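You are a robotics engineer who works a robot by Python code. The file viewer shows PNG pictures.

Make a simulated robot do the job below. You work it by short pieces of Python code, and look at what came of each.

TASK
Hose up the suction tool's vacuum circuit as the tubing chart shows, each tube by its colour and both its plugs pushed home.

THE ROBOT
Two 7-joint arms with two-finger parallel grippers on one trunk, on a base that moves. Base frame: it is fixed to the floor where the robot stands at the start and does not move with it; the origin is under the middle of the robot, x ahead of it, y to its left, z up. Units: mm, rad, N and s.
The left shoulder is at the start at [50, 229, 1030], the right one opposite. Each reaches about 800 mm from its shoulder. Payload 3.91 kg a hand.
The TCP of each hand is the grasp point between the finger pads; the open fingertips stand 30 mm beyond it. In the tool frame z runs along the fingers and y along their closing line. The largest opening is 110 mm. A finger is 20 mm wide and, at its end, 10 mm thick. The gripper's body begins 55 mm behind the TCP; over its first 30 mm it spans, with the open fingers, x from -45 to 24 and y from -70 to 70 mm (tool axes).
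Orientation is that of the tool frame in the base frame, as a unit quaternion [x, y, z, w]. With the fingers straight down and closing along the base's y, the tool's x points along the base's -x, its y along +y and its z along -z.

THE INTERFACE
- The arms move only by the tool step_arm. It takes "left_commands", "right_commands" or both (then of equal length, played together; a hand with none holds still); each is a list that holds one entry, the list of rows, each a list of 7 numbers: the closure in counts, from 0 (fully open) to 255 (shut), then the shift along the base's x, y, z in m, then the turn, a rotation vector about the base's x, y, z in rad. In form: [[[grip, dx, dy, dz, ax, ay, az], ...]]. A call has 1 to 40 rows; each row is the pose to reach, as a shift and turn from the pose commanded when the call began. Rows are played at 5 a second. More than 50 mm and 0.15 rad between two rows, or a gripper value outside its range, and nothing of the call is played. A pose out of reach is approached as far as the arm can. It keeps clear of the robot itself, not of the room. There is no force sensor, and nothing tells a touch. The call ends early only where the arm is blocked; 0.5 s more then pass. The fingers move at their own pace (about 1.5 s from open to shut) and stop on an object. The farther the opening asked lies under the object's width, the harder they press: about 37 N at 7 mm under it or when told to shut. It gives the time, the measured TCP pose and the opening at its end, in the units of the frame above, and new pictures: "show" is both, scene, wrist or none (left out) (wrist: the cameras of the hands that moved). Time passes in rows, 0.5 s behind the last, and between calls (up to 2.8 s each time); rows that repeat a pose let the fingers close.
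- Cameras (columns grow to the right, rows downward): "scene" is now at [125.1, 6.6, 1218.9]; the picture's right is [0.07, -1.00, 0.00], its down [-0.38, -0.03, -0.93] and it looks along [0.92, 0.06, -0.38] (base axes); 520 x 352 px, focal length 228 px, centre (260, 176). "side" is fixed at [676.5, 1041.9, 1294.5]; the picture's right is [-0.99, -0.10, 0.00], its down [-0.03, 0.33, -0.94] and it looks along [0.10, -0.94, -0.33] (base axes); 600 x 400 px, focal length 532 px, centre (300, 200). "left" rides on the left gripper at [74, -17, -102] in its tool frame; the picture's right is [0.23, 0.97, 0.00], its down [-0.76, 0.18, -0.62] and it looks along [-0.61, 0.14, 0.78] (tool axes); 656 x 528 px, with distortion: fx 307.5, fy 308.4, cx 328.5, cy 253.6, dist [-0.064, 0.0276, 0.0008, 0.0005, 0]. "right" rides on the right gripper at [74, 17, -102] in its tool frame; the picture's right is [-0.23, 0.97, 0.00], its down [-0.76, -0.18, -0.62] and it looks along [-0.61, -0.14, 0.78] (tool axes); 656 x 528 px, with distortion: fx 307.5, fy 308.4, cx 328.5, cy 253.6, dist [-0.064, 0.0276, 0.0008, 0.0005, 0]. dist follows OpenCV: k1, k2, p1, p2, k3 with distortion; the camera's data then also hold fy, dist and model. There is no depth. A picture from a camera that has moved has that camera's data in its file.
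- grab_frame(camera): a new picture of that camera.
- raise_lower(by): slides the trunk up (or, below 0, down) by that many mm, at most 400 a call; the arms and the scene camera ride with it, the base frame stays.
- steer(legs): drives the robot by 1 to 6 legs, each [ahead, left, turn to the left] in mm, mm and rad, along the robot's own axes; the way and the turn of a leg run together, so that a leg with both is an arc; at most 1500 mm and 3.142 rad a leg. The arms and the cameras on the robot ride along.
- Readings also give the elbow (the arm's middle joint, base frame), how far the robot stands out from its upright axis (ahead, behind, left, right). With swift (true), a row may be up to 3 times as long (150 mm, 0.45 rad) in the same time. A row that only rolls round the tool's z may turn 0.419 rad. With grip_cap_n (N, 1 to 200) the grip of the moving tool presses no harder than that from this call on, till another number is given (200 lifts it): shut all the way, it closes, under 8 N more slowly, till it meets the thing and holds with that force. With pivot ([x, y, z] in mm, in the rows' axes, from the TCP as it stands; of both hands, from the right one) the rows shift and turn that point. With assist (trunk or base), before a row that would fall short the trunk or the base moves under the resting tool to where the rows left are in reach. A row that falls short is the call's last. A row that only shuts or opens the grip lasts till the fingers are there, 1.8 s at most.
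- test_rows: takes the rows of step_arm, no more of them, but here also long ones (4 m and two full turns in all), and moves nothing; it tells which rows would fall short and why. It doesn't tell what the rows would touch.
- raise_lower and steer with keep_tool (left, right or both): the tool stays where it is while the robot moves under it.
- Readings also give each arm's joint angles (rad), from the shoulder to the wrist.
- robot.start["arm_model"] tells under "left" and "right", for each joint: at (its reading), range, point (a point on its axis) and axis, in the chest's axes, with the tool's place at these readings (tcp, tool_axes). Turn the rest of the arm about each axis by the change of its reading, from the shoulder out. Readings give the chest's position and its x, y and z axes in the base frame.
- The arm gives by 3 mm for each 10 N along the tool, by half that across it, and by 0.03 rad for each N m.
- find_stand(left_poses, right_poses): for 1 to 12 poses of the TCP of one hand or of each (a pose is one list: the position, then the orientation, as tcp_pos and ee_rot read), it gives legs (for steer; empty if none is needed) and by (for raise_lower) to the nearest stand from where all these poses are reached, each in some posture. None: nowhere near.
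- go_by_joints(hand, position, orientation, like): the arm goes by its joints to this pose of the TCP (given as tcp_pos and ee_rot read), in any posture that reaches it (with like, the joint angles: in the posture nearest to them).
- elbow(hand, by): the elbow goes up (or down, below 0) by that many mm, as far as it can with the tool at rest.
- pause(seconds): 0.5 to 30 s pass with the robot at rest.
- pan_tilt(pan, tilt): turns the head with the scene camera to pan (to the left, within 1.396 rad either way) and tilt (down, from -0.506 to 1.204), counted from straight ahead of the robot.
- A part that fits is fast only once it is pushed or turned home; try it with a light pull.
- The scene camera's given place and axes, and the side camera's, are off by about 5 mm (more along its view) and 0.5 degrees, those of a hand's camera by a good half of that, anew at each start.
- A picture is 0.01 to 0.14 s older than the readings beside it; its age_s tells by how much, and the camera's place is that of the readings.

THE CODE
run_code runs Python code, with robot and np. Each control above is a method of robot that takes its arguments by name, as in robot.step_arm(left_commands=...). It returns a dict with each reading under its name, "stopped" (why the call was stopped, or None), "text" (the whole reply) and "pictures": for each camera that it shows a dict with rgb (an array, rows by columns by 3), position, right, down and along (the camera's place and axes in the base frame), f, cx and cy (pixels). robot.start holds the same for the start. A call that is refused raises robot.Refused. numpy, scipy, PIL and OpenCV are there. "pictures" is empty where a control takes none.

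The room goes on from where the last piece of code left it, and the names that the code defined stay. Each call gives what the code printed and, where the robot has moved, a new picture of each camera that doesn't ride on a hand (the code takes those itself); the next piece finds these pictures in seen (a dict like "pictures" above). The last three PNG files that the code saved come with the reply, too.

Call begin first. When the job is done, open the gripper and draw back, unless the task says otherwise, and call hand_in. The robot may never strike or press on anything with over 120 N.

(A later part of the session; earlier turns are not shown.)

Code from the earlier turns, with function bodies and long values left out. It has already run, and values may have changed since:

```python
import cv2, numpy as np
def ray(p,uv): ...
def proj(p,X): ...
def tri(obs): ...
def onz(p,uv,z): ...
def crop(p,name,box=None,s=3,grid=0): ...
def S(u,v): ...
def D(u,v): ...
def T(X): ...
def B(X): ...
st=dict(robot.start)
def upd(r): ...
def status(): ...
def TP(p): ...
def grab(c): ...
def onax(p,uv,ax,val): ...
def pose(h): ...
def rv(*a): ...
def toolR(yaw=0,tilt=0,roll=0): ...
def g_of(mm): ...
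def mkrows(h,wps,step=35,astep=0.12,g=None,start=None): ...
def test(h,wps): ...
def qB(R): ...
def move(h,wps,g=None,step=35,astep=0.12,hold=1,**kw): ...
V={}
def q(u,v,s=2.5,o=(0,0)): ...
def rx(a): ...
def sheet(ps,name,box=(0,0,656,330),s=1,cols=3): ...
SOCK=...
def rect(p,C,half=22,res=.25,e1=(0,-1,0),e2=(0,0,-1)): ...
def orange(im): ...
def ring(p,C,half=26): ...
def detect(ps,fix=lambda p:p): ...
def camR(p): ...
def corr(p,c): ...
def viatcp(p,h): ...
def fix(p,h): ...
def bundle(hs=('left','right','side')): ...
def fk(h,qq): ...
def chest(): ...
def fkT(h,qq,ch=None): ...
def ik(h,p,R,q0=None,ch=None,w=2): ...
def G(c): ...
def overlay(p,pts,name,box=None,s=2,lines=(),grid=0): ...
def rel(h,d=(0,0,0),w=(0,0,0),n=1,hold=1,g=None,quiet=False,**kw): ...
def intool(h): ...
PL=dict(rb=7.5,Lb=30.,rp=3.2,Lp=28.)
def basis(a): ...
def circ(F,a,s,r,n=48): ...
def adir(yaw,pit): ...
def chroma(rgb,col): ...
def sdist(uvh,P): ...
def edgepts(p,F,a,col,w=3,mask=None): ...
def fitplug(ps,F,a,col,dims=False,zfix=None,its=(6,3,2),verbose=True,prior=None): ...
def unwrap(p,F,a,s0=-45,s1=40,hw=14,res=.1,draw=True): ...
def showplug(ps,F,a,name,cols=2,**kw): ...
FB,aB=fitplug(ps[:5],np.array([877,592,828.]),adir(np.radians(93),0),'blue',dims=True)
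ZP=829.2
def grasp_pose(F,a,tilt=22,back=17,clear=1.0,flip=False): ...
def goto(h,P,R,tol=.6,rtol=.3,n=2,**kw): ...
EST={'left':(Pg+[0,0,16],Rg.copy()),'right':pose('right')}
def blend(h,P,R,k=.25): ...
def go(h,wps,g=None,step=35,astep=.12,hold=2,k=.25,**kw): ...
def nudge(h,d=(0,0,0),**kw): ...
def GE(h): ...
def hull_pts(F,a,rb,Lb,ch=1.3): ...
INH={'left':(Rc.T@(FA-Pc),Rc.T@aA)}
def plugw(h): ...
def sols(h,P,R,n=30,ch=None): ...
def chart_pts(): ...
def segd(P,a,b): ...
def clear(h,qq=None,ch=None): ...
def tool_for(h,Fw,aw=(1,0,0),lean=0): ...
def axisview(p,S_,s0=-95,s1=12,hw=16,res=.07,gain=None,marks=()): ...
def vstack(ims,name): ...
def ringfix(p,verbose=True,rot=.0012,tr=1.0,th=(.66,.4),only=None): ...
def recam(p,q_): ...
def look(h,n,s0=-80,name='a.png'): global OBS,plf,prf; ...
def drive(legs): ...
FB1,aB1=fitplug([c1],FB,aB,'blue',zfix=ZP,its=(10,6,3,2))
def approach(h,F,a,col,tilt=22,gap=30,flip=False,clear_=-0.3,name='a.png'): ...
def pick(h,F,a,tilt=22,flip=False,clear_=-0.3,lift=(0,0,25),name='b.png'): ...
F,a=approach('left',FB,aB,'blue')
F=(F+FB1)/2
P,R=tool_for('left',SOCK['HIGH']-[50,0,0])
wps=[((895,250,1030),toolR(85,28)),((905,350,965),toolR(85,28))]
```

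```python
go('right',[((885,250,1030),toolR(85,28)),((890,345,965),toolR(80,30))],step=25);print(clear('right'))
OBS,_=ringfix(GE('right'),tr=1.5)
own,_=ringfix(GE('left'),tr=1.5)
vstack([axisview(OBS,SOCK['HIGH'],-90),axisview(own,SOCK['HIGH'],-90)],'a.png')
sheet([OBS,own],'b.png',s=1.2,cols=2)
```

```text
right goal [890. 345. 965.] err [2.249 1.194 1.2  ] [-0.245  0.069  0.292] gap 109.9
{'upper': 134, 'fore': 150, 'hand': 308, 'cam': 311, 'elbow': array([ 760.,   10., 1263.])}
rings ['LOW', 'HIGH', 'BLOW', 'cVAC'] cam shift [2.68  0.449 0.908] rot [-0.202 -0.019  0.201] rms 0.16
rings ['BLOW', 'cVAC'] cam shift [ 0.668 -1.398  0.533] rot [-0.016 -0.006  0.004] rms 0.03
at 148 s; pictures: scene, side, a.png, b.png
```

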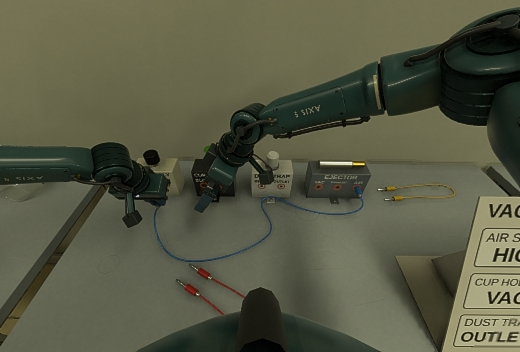

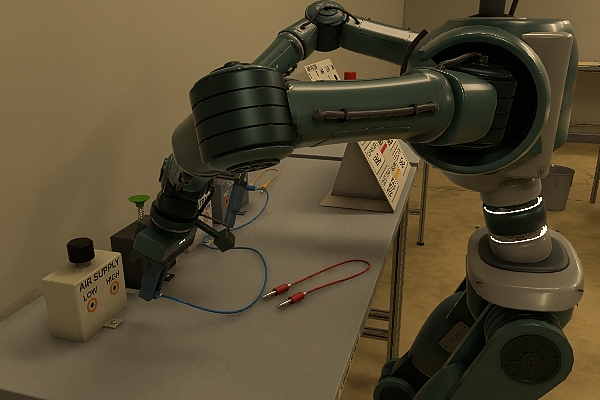

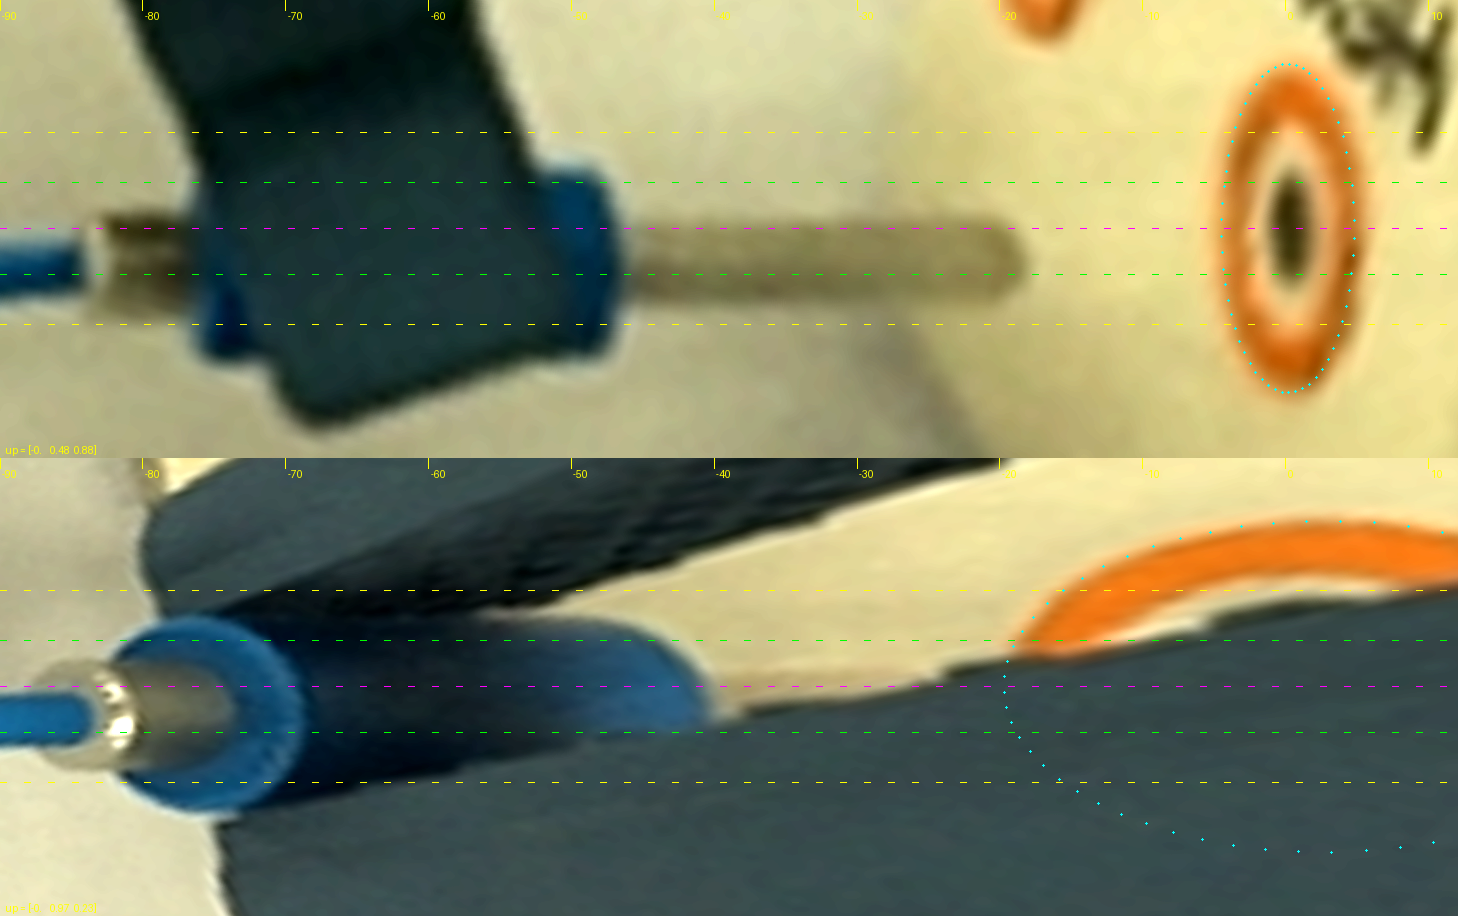

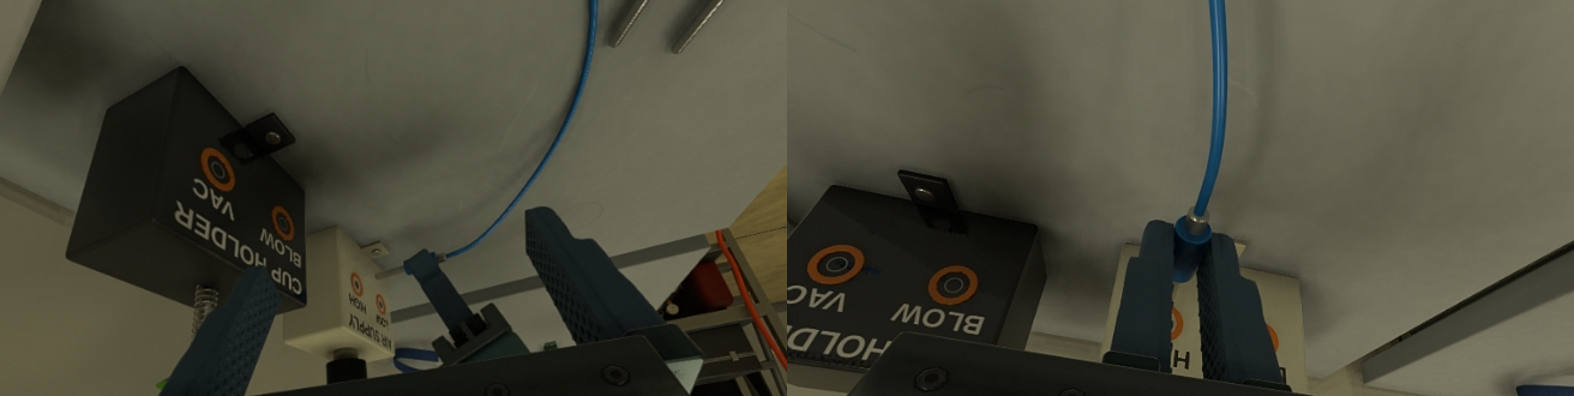

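```python
def look(h,n,s0=-80,name='a.png'):
    global OBS
    o='right' if h=='left' else 'left'
    p=grab(h);own,_=ringfix(fix(p,h),verbose=False,tr=1.5);OBS,_=ringfix(recam(grab(o),OBS),verbose=False,tr=.7)
    vstack([axisview(OBS,SOCK[n],s0),axisview(own,SOCK[n],s0)],name);return own
nudge('left',(14,1.7,1.6),step=5,k=0)
own=look('left','HIGH',-75)
```

```text
left goal [917.895 506.145 896.081] err [-0.504  0.115  1.819] [-0.028 -0.232 -0.064] gap 12.9
at 149 s; pictures: scene, side, a.png
```

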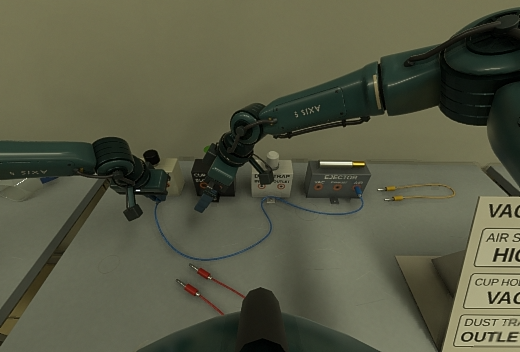

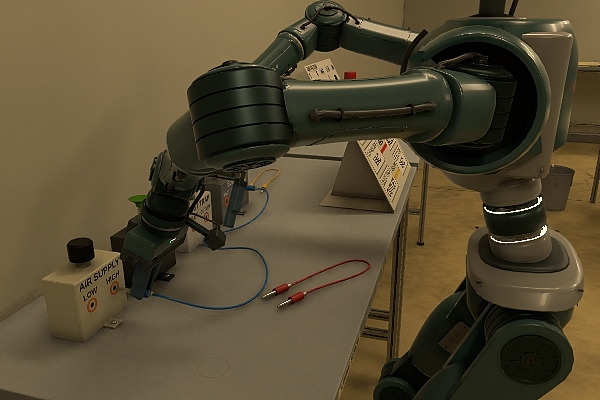

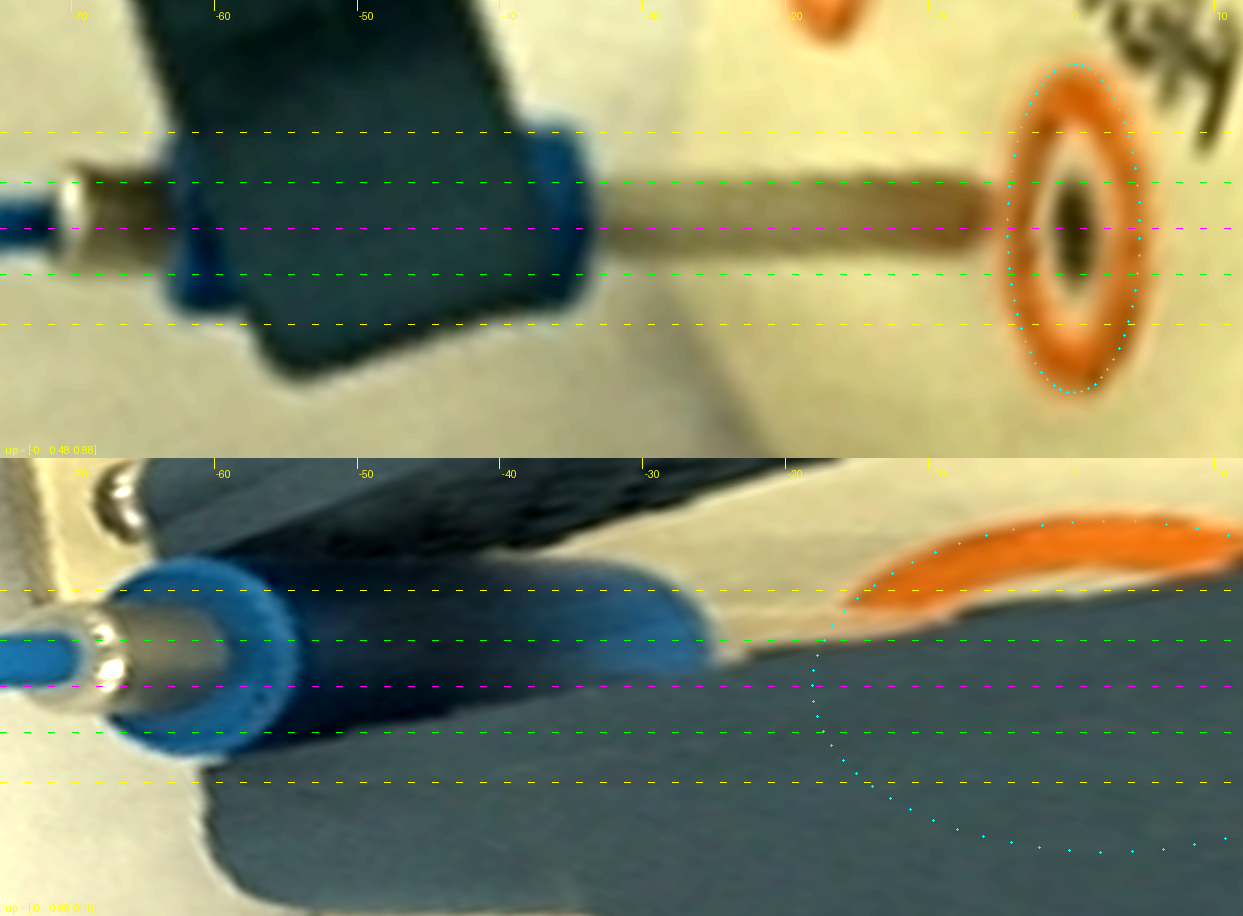

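```python
nudge('left',(2,-1.5,-.3),step=5,k=0)
own=look('left','HIGH',-75)
```

```text
left goal [919.895 504.645 895.781] err [ 0.701 -0.715  1.219] [-0.028 -0.232 -0.064] gap 12.9
at 150 s; pictures: scene, side, a.png
```

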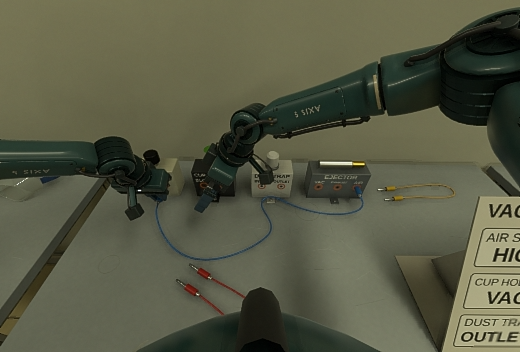

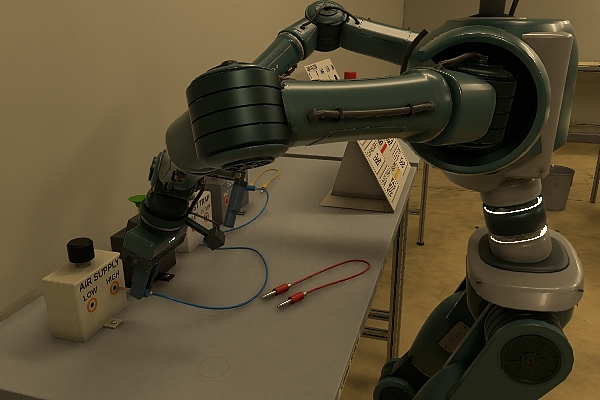

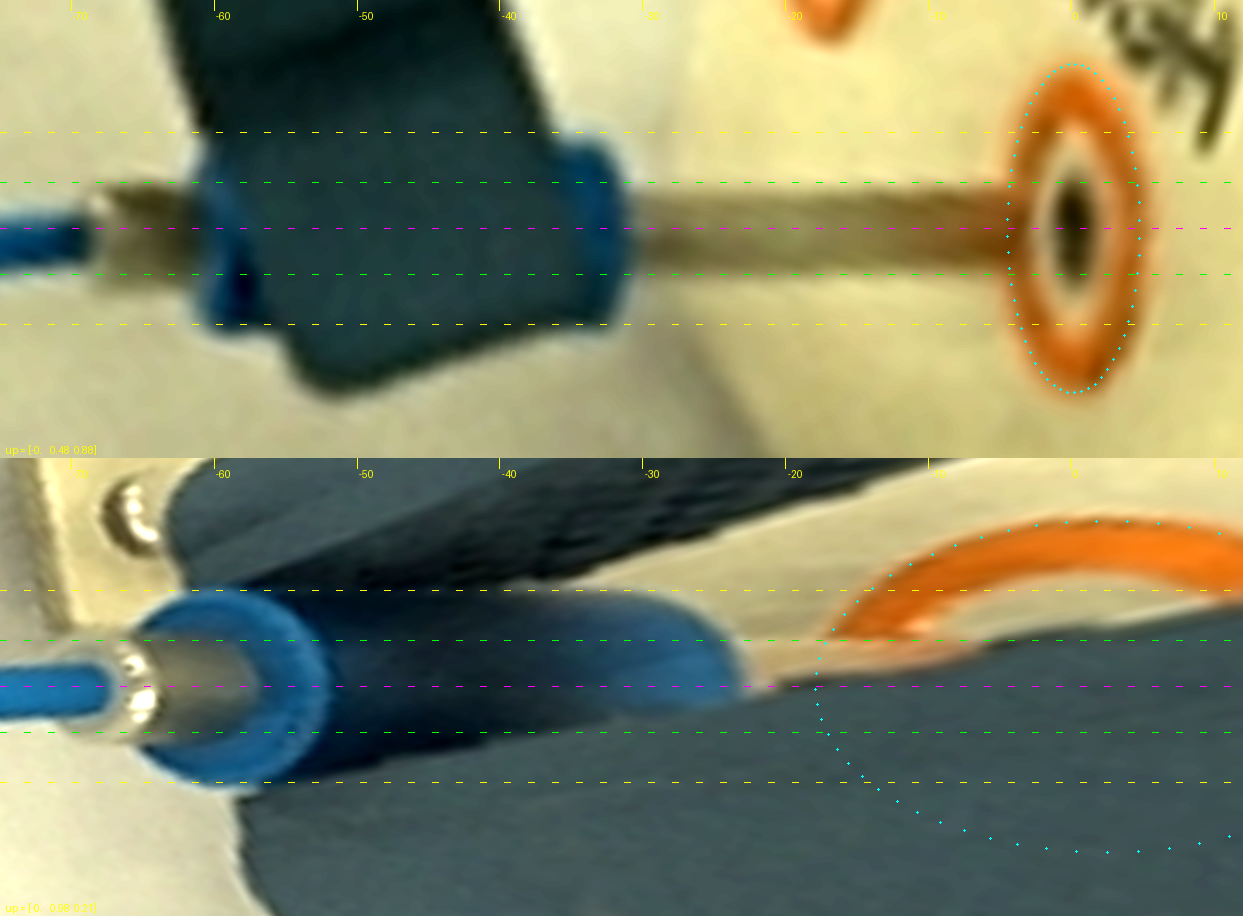

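```python
nudge('left',(18,0,0),step=2,k=0)
own=look('left','HIGH',-60,'a.png')
lag=EST['left'][0][0]-pose('left')[0][0];print('lag',lag)
if lag<2.2:
    nudge('left',(18.5,0,0),step=1.5,k=0)
    own=look('left','HIGH',-50,'b.png')
```

```text
left goal [937.895 504.645 895.781] err [ 0.138 -0.271  1.119] [-0.172  0.093 -0.092] gap 12.9
lag -0.13765152629378008
left goal [956.395 504.645 895.781] err [-3.18   0.243  0.819] [ 0.028  0.361 -0.042] gap 12.9
at 156 s; pictures: scene, side, a.png, b.png
```

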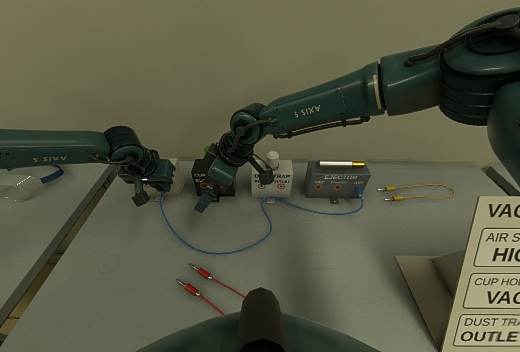

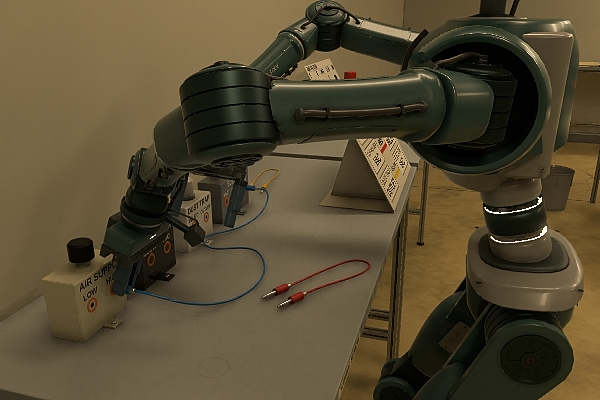

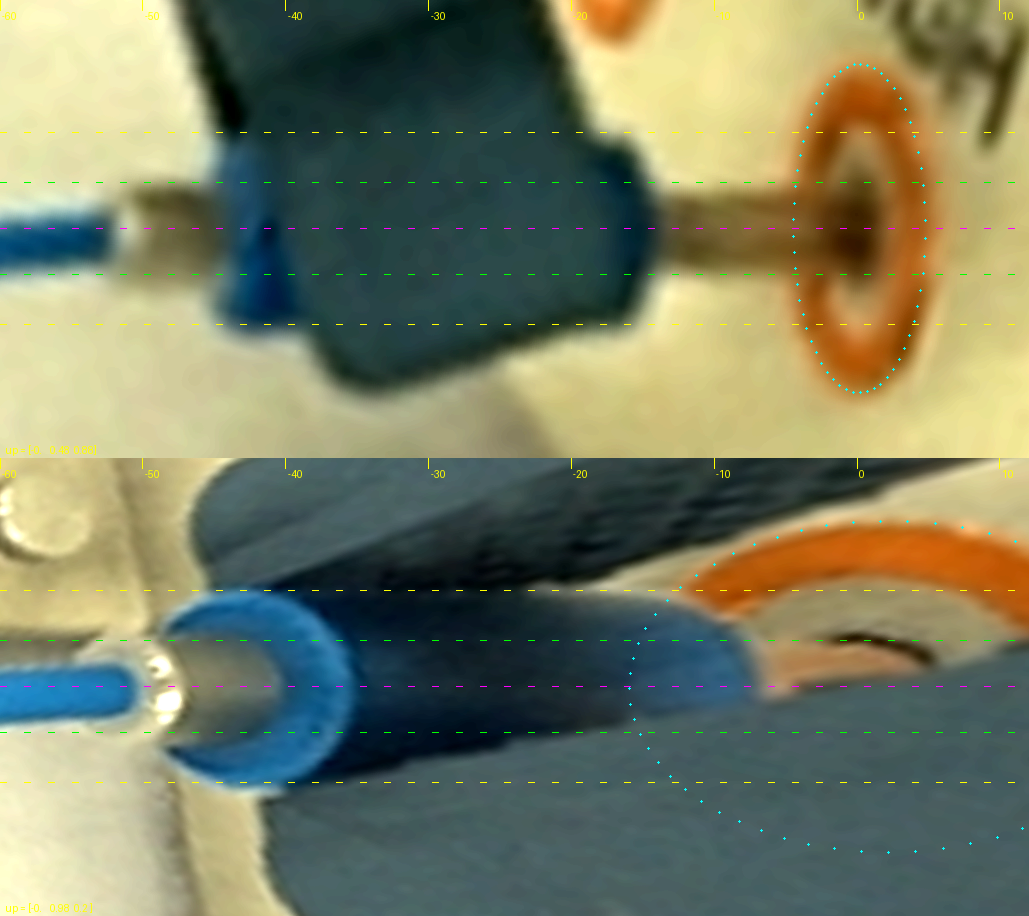

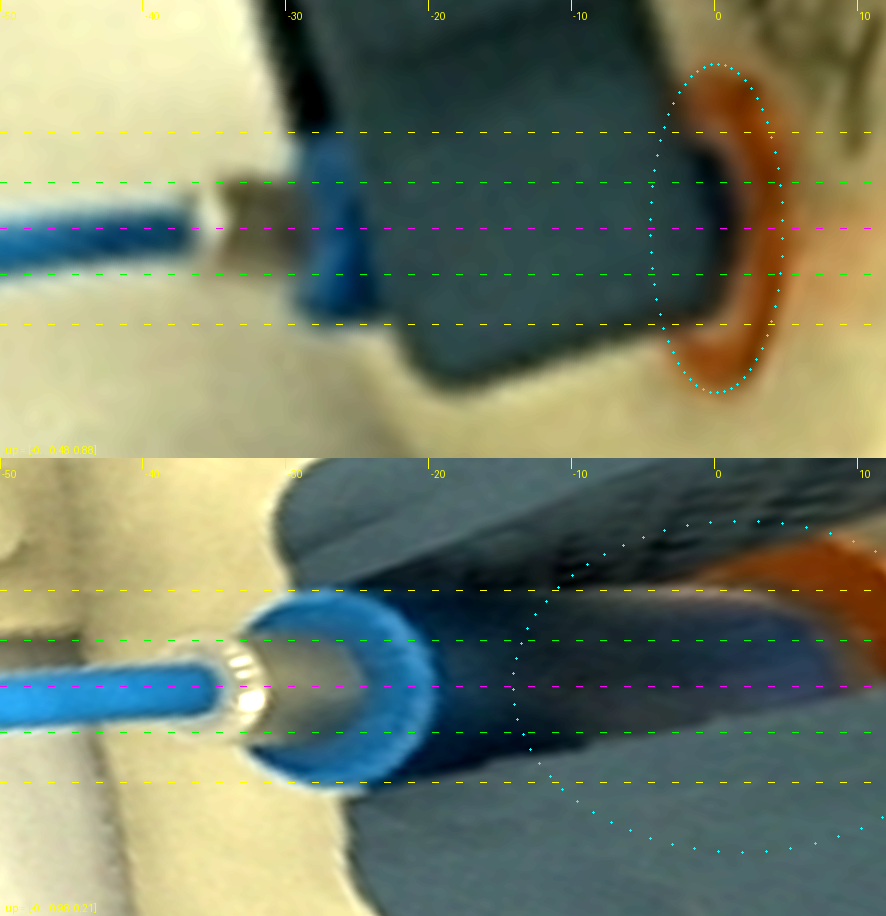

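```python
def seat(h,n,extra=3.5):
    nudge(h,(extra,0,0),step=1,k=0)
    look(h,n,-50,'a.png')
    u1=pose(h)[0][0]
    nudge(h,(1.2,0,0),step=1,k=0)
    u2=pose(h)[0][0];us=(u1+u2)/2;cmd=EST[h][0][0];print('stop at',u1,u2,'cmd',cmd)
    return us,cmd
def release(h,n,us,cmd,gap=30):
    nudge(h,(us-2-EST[h][0][0],0,0),step=2,k=0)
    print('pull test: tcp',pose(h)[0][0],'stop',us)
    nudge(h,(cmd-1-EST[h][0][0],0,0),step=2,k=0,hold=1)
    nudge(h,(us+.6-EST[h][0][0],0,0),step=2,k=0,hold=1)
    nudge(h,g=g_of(gap),hold=1)
    P,R=EST[h];go(h,(P-R[:,2]*30,R),step=10)
    look(h,n,-50,'b.png')
us,cmd=seat('left','HIGH')
if cmd-us>5.2: release('left','HIGH',us,cmd)
```

```text
left goal [959.895 504.645 895.781] err [-6.113 -0.054  0.119] [ 0.006  0.585 -0.046] gap 12.9
left goal [961.095 504.645 895.781] err [-7.215 -0.035  0.219] [ 0.017  0.699 -0.16 ] gap 12.9
stop at 953.7822143001467 953.8803672021077 cmd 961.0951856939928
left goal [951.831 504.645 895.781] err [2.423 0.14  0.219] [-0.05  -0.234  0.048] gap 12.9
pull test: tcp 954.2538474786695 stop 953.8312907511272
left goal [960.095 504.645 895.781] err [-5.468  0.315  0.719] [-0.106  0.574 -0.068] gap 12.9
left goal [954.431 504.645 895.781] err [-0.098  0.257  0.419] [-0.161 -0.019 -0.09 ] gap 12.9
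left goal [954.431 504.645 895.781] err [-1.135  0.87  -0.881] [-0.161 -0.019 -0.09 ] gap 30.4
left goal [942.903 504.896 923.374] err [1.352 0.488 0.526] [-0.031 -0.005  0.066] gap 30.4
at 164 s; pictures: scene, side, a.png, b.png
```

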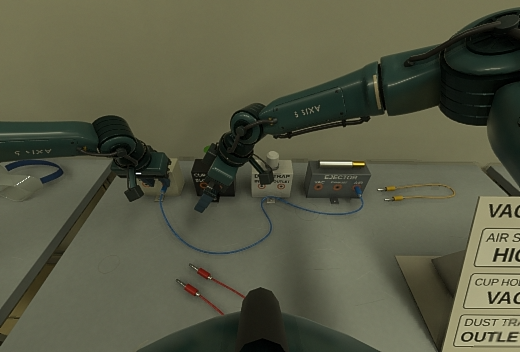

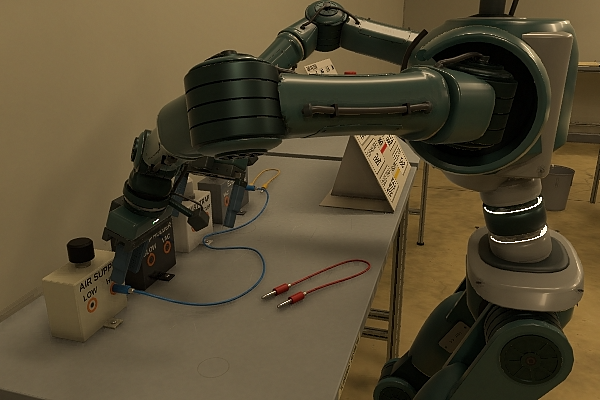

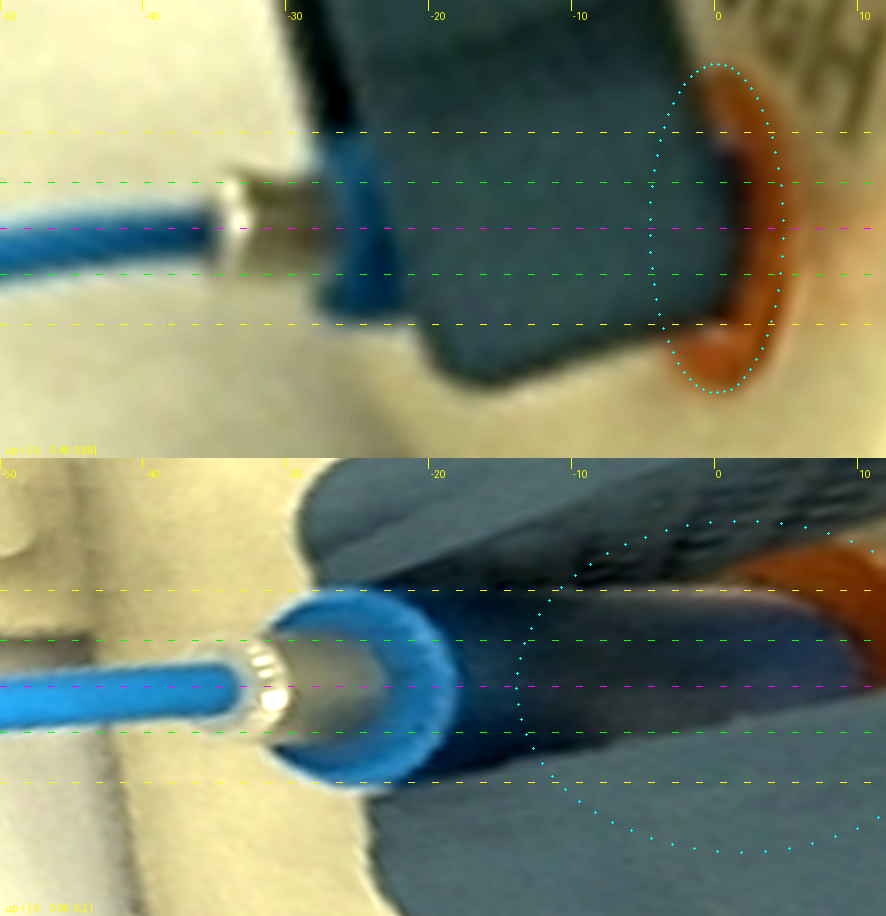

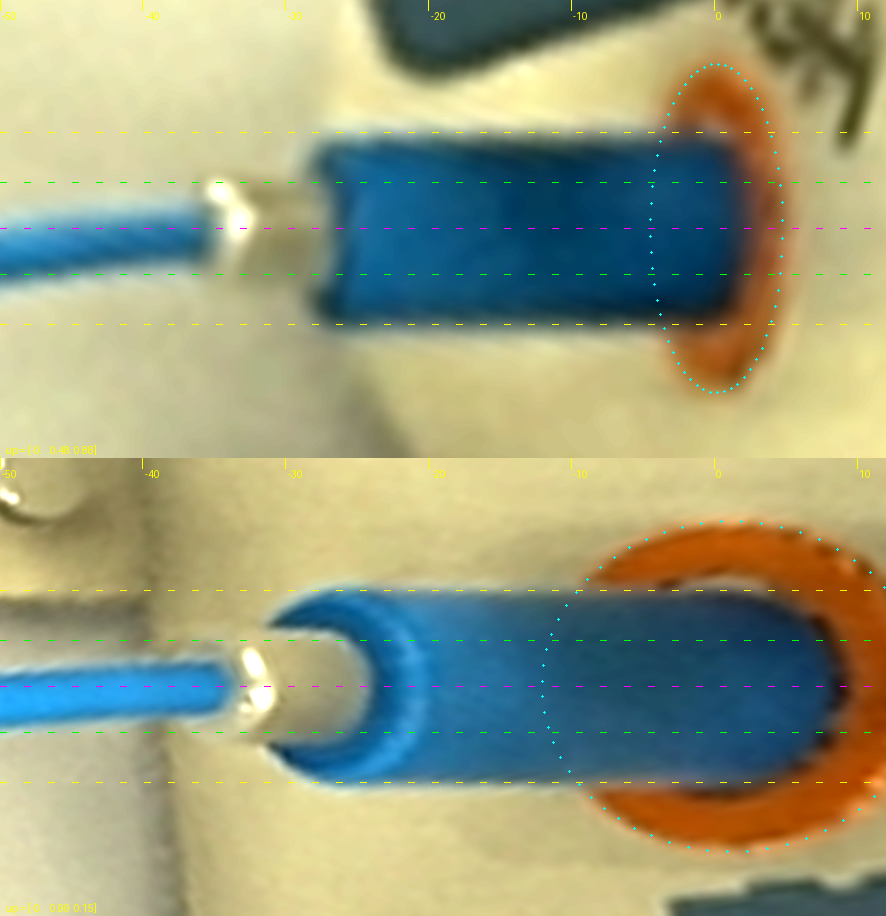

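```python
go('right',[((890,250,1000),toolR(80,30)),((890,65,975),toolR(80,30))],step=25);print(clear('right'))
print(onz(fix(V['d1'],'side'),D(787,893),ZP),onz(fix(V['d1'],'side'),D(824,872),ZP),onz(fix(V['d1'],'side'),D(834,920),ZP),onz(fix(V['d1'],'side'),D(870,900),ZP))
wps=[((890,500,990),toolR(0,22)),((800,430,980),toolR(35,18)),((745,390,940),toolR(55,12))]
test('left',wps)
go('left',wps,step=25)
c1=GE('left');crop(c1,'a.png',(0,0,656,330),2,50);status()
```

```text
right goal [890.  65. 975.] err [-0.285 -0.087  0.4  ] [-0.166 -0.039 -0.228] gap 109.9
{'upper': 123, 'fore': 48, 'hand': 84, 'cam': 83, 'elbow': array([ 665., -211., 1251.])}
[765.586 401.152 829.2  ] [753.518 372.297 829.2  ] [730.431 421.392 829.2  ] [718.087 395.157 829.2  ]
every row is in reach
left goal [745. 390. 940.] err [ 0.556 -3.119 -1.2  ] [ 0.25   0.014 -0.009] gap 30.4
t 170.2 base(table) [405.477 236.848] 0.007 chest z 1182.3 out [552.0, 295.0, 469.0, 526.0]
left tcp [745.556 386.881 938.8  ] gap 30.4 elbow [ 714.769  639.966 1217.4  ] q [1.745, 0.648, -1.97, 2.272, -1.766, 1.438, -0.546]
right tcp [889.579  65.091 975.9  ] gap 109.9 elbow [ 663.655 -214.292 1250.9  ] q [1.951, 0.855, -2.222, 1.768, -0.977, 0.778, 2.313]
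at 170 s; pictures: scene, side, a.png
```

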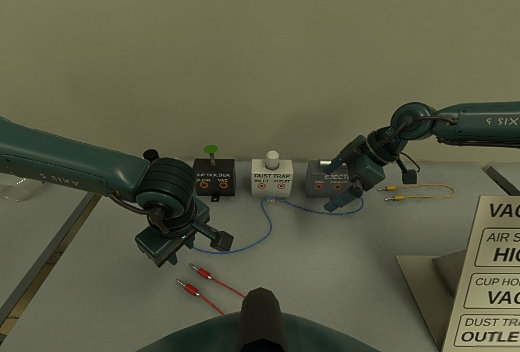

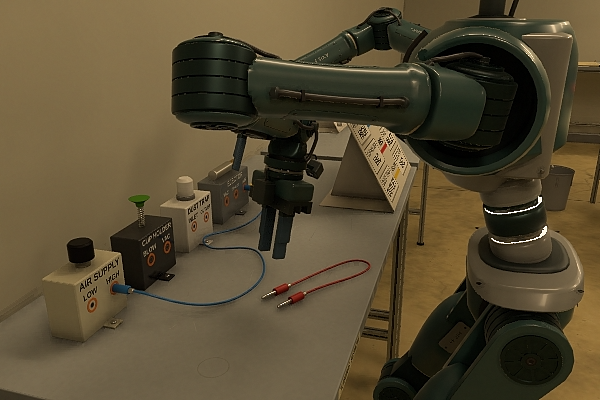

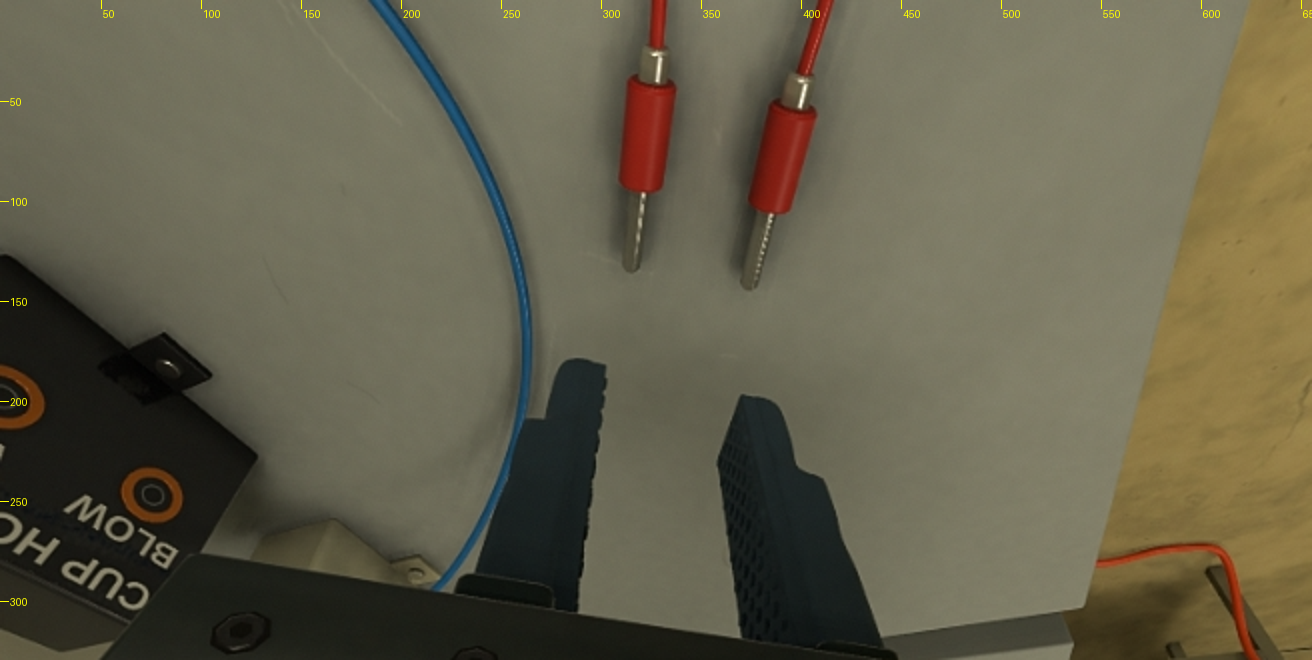

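```python
def initplug(p,tip,rear,s=2,o=(0,0)):
    a=onz(p,q(*tip,s,o),ZP);b=onz(p,q(*rear,s,o),ZP);d=(a-b)/np.linalg.norm(a-b);print('len',np.linalg.norm(a-b));return a-d*29,d
FRa,aRa=fitplug([c1],*initplug(c1,(632,270),(657,50)),'red',zfix=ZP)
FRb,aRb=fitplug([c1],*initplug(c1,(749,288),(803,77)),'red',zfix=ZP)
vstack([unwrap(c1,FRa,aRa)[0],unwrap(c1,FRb,aRb)[0]],'c.png')
aRa[2]=0;aRa/=np.linalg.norm(aRa)
F,a=approach('left',FRa,aRa,'red');status()
```

```text
len 63.83990811332235
F [751.016 372.831 829.13 ] yaw,pitch [60.321 -0.302] dims [ 6.655 28.002] n [133] mad 0.07
len 63.79287089071446
F [716.227 392.72  829.151] yaw,pitch [61.394 -0.223] dims [ 6.654 28.002] n [132] mad 0.08
left goal [738.646 351.127 875.662] err [ 0.07   0.8   -0.162] [ 0.235 -0.193 -0.143] gap 30.4
F [749.384 369.86  829.855] yaw,pitch [59.887  2.514] dims [ 6.602 28.001] n [130] mad 0.18
t 171.5 base(table) [405.477 236.848] 0.007 chest z 1182.3 out [552.0, 295.0, 383.0, 526.0]
left tcp [738.717 351.927 875.5  ] gap 30.4 elbow [ 756.99   559.252 1179.   ] q [1.585, 0.349, -2.061, 2.133, -1.93, 1.532, -0.236]
right tcp [889.481  65.071 975.9  ] gap 109.9 elbow [ 663.655 -214.292 1250.9  ] q [1.951, 0.853, -2.222, 1.766, -0.977, 0.778, 2.313]
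at 172 s; pictures: scene, side, c.png, a.png
```

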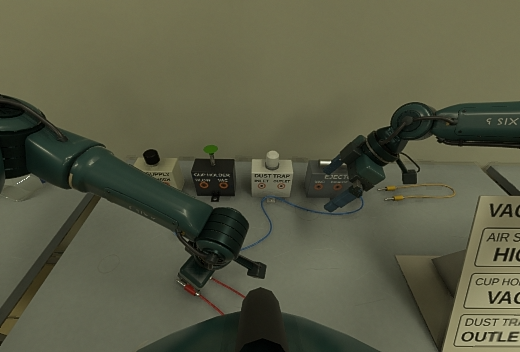

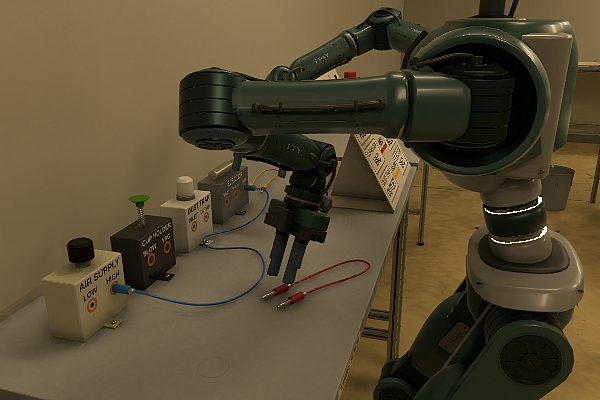

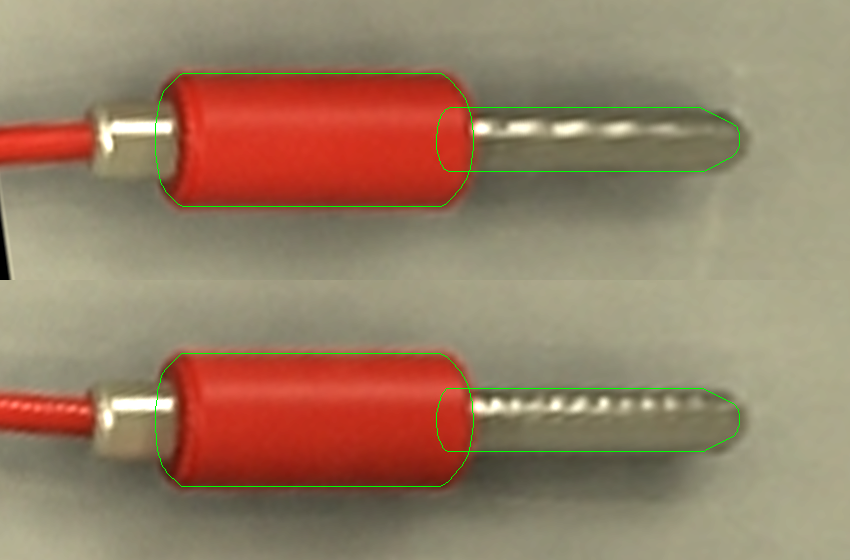

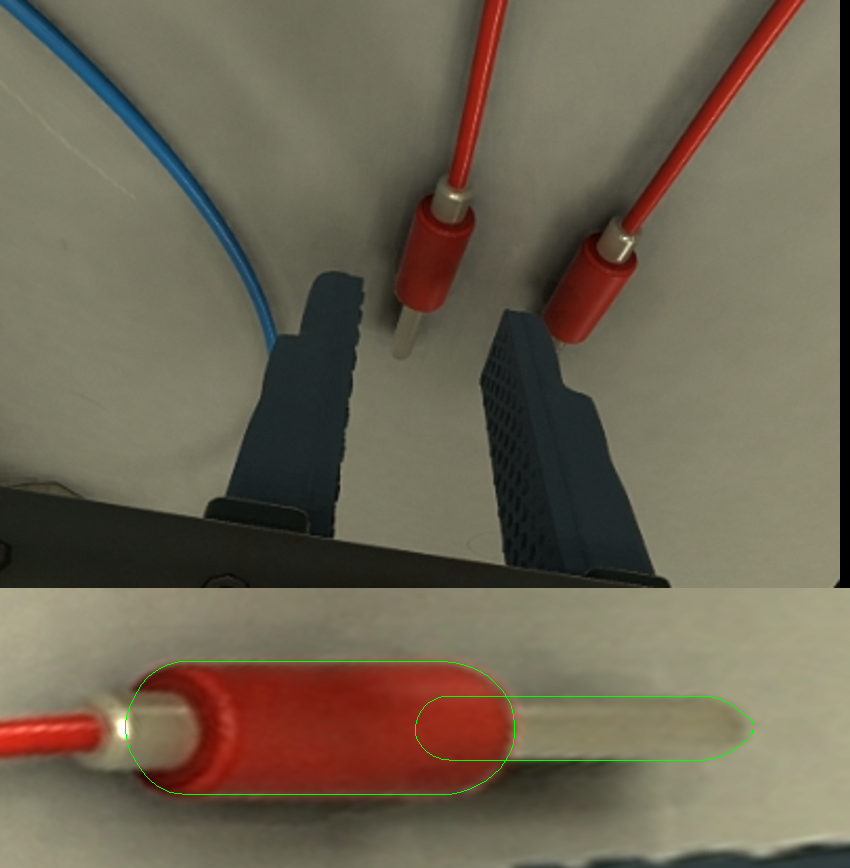

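```python
F=np.array([750.1,370.8,ZP]);a=adir(np.radians(60.1),0)
pick('left',F,a,lift=(5,-5,35))
P,R=tool_for('left',SOCK['INLET']-[50,0,0]);P=P+[0,0,1.3]
wps=[((790,300,915),toolR(30,22)),((860,245,915),toolR(5,22)),(P,R)]
test('left',wps)
if st['left_finger_gap']>11:
    go('left',wps,step=15,astep=.08)
    OBS,_=ringfix(GE('right'),tr=1.5)
    own=look('left','INLET',-90,'a.png')
    crop(G('side'),'c.png',(100,180,400,340),4)
```

```text
left goal [737.647 349.143 853.662] err [0.435 1.335 0.838] [ 0.143 -0.259  0.058] gap 30.4
left goal [737.756 349.477 853.871] err [0.326 1.001 0.529] [ 0.042 -0.103  0.053] gap 12.4
left goal [742.837 344.727 889.003] err [ 1.527 -0.869 -0.603] [-0.073 -0.125 -0.027] gap 12.4
(array([-13.567,   0.   ,  32.119]), array([-0.927,  0.   ,  0.376]))
every row is in reach
left goal [903.666 231.945 896.293] err [-0.483  0.133  1.007] [-0.236  0.256  0.108] gap 12.4
rings ['INLET', 'OUTLET', 'eVAC', 'EXH'] cam shift [ 1.332  0.214 -0.103] rot [-0.053 -0.007 -0.008] rms 0.08
at 180 s; pictures: scene, side, b.png, a.png, c.png
```

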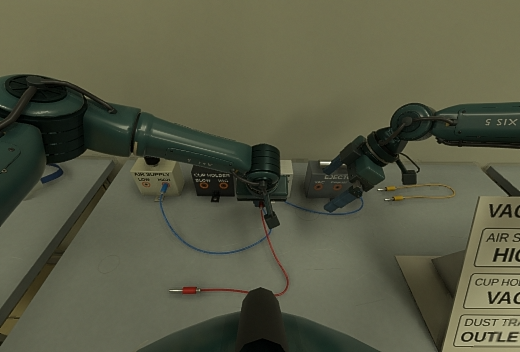

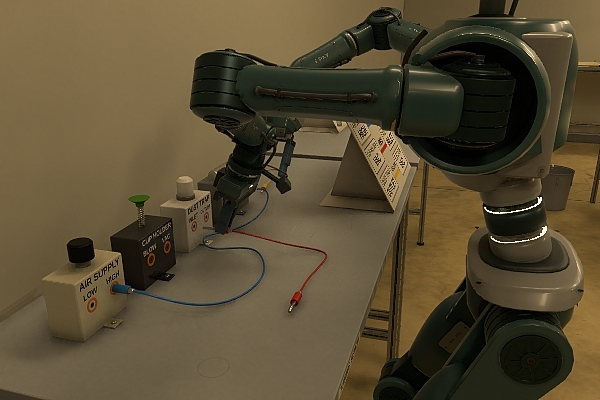

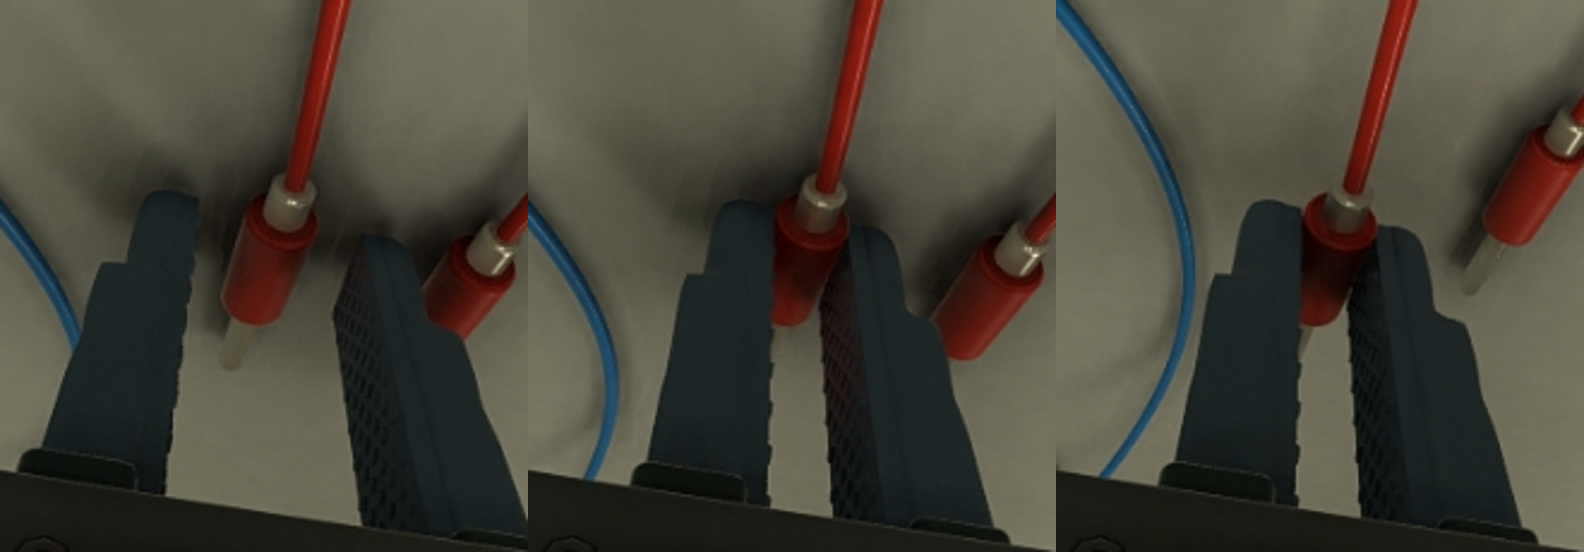

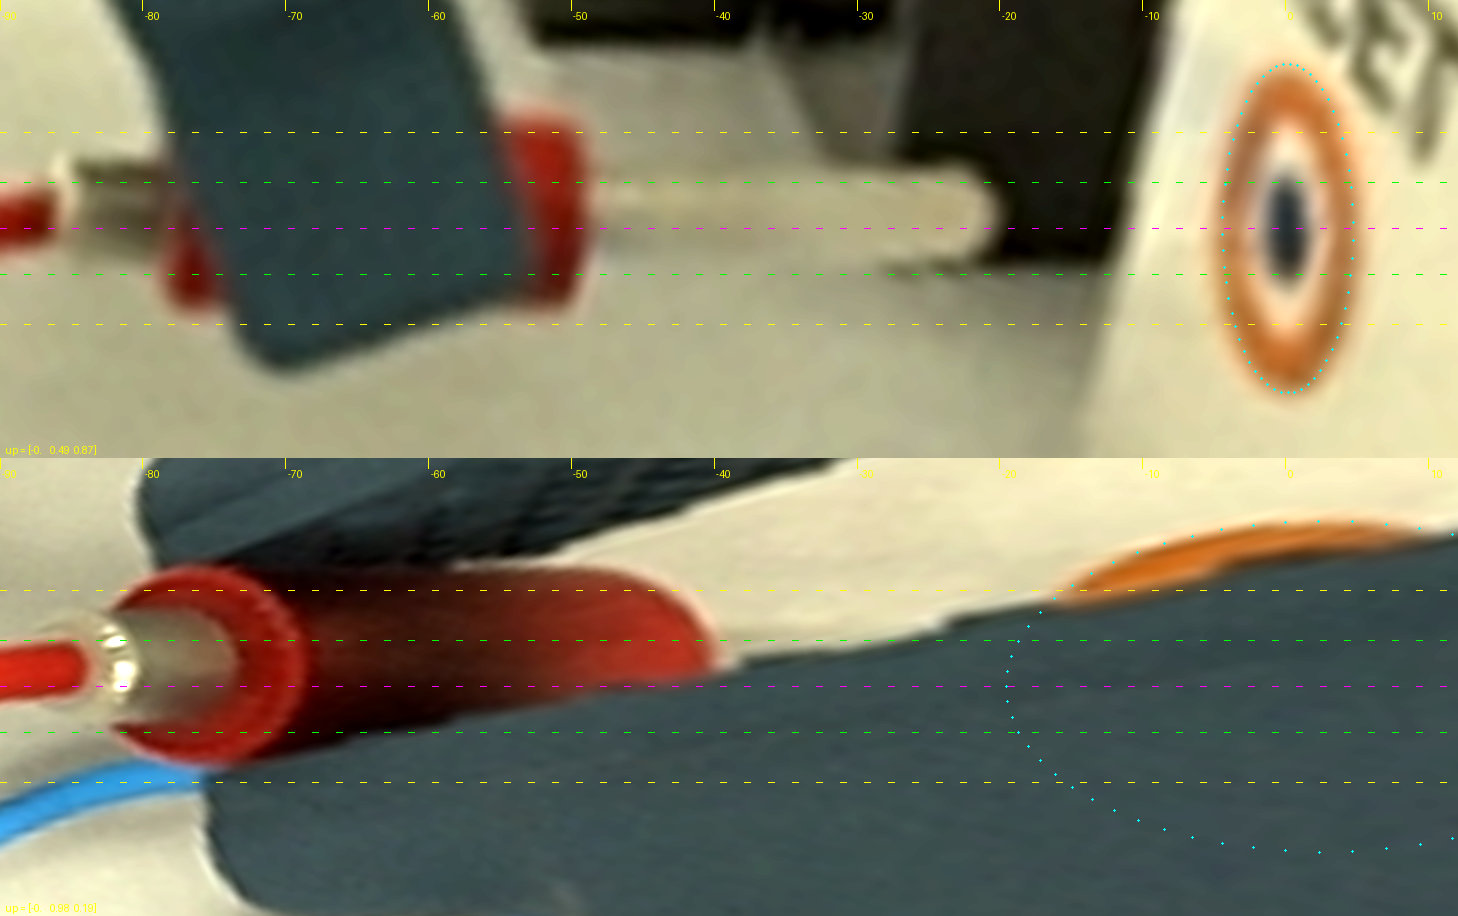

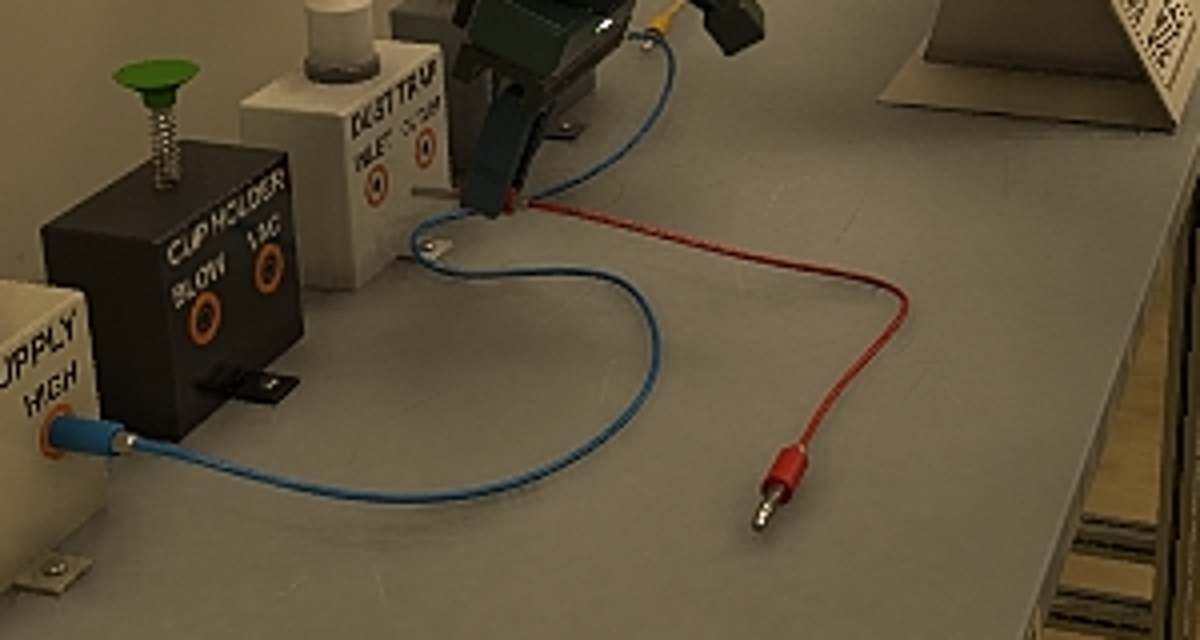

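```python
nudge('left',(16,-1.3,-.4),step=4,k=0)
own=look('left','INLET',-75)
```

```text
left goal [919.545 230.678 896.145] err [-0.52   0.616  0.755] [-0.177  0.192  0.081] gap 12.4
at 182 s; pictures: scene, side, a.png
```

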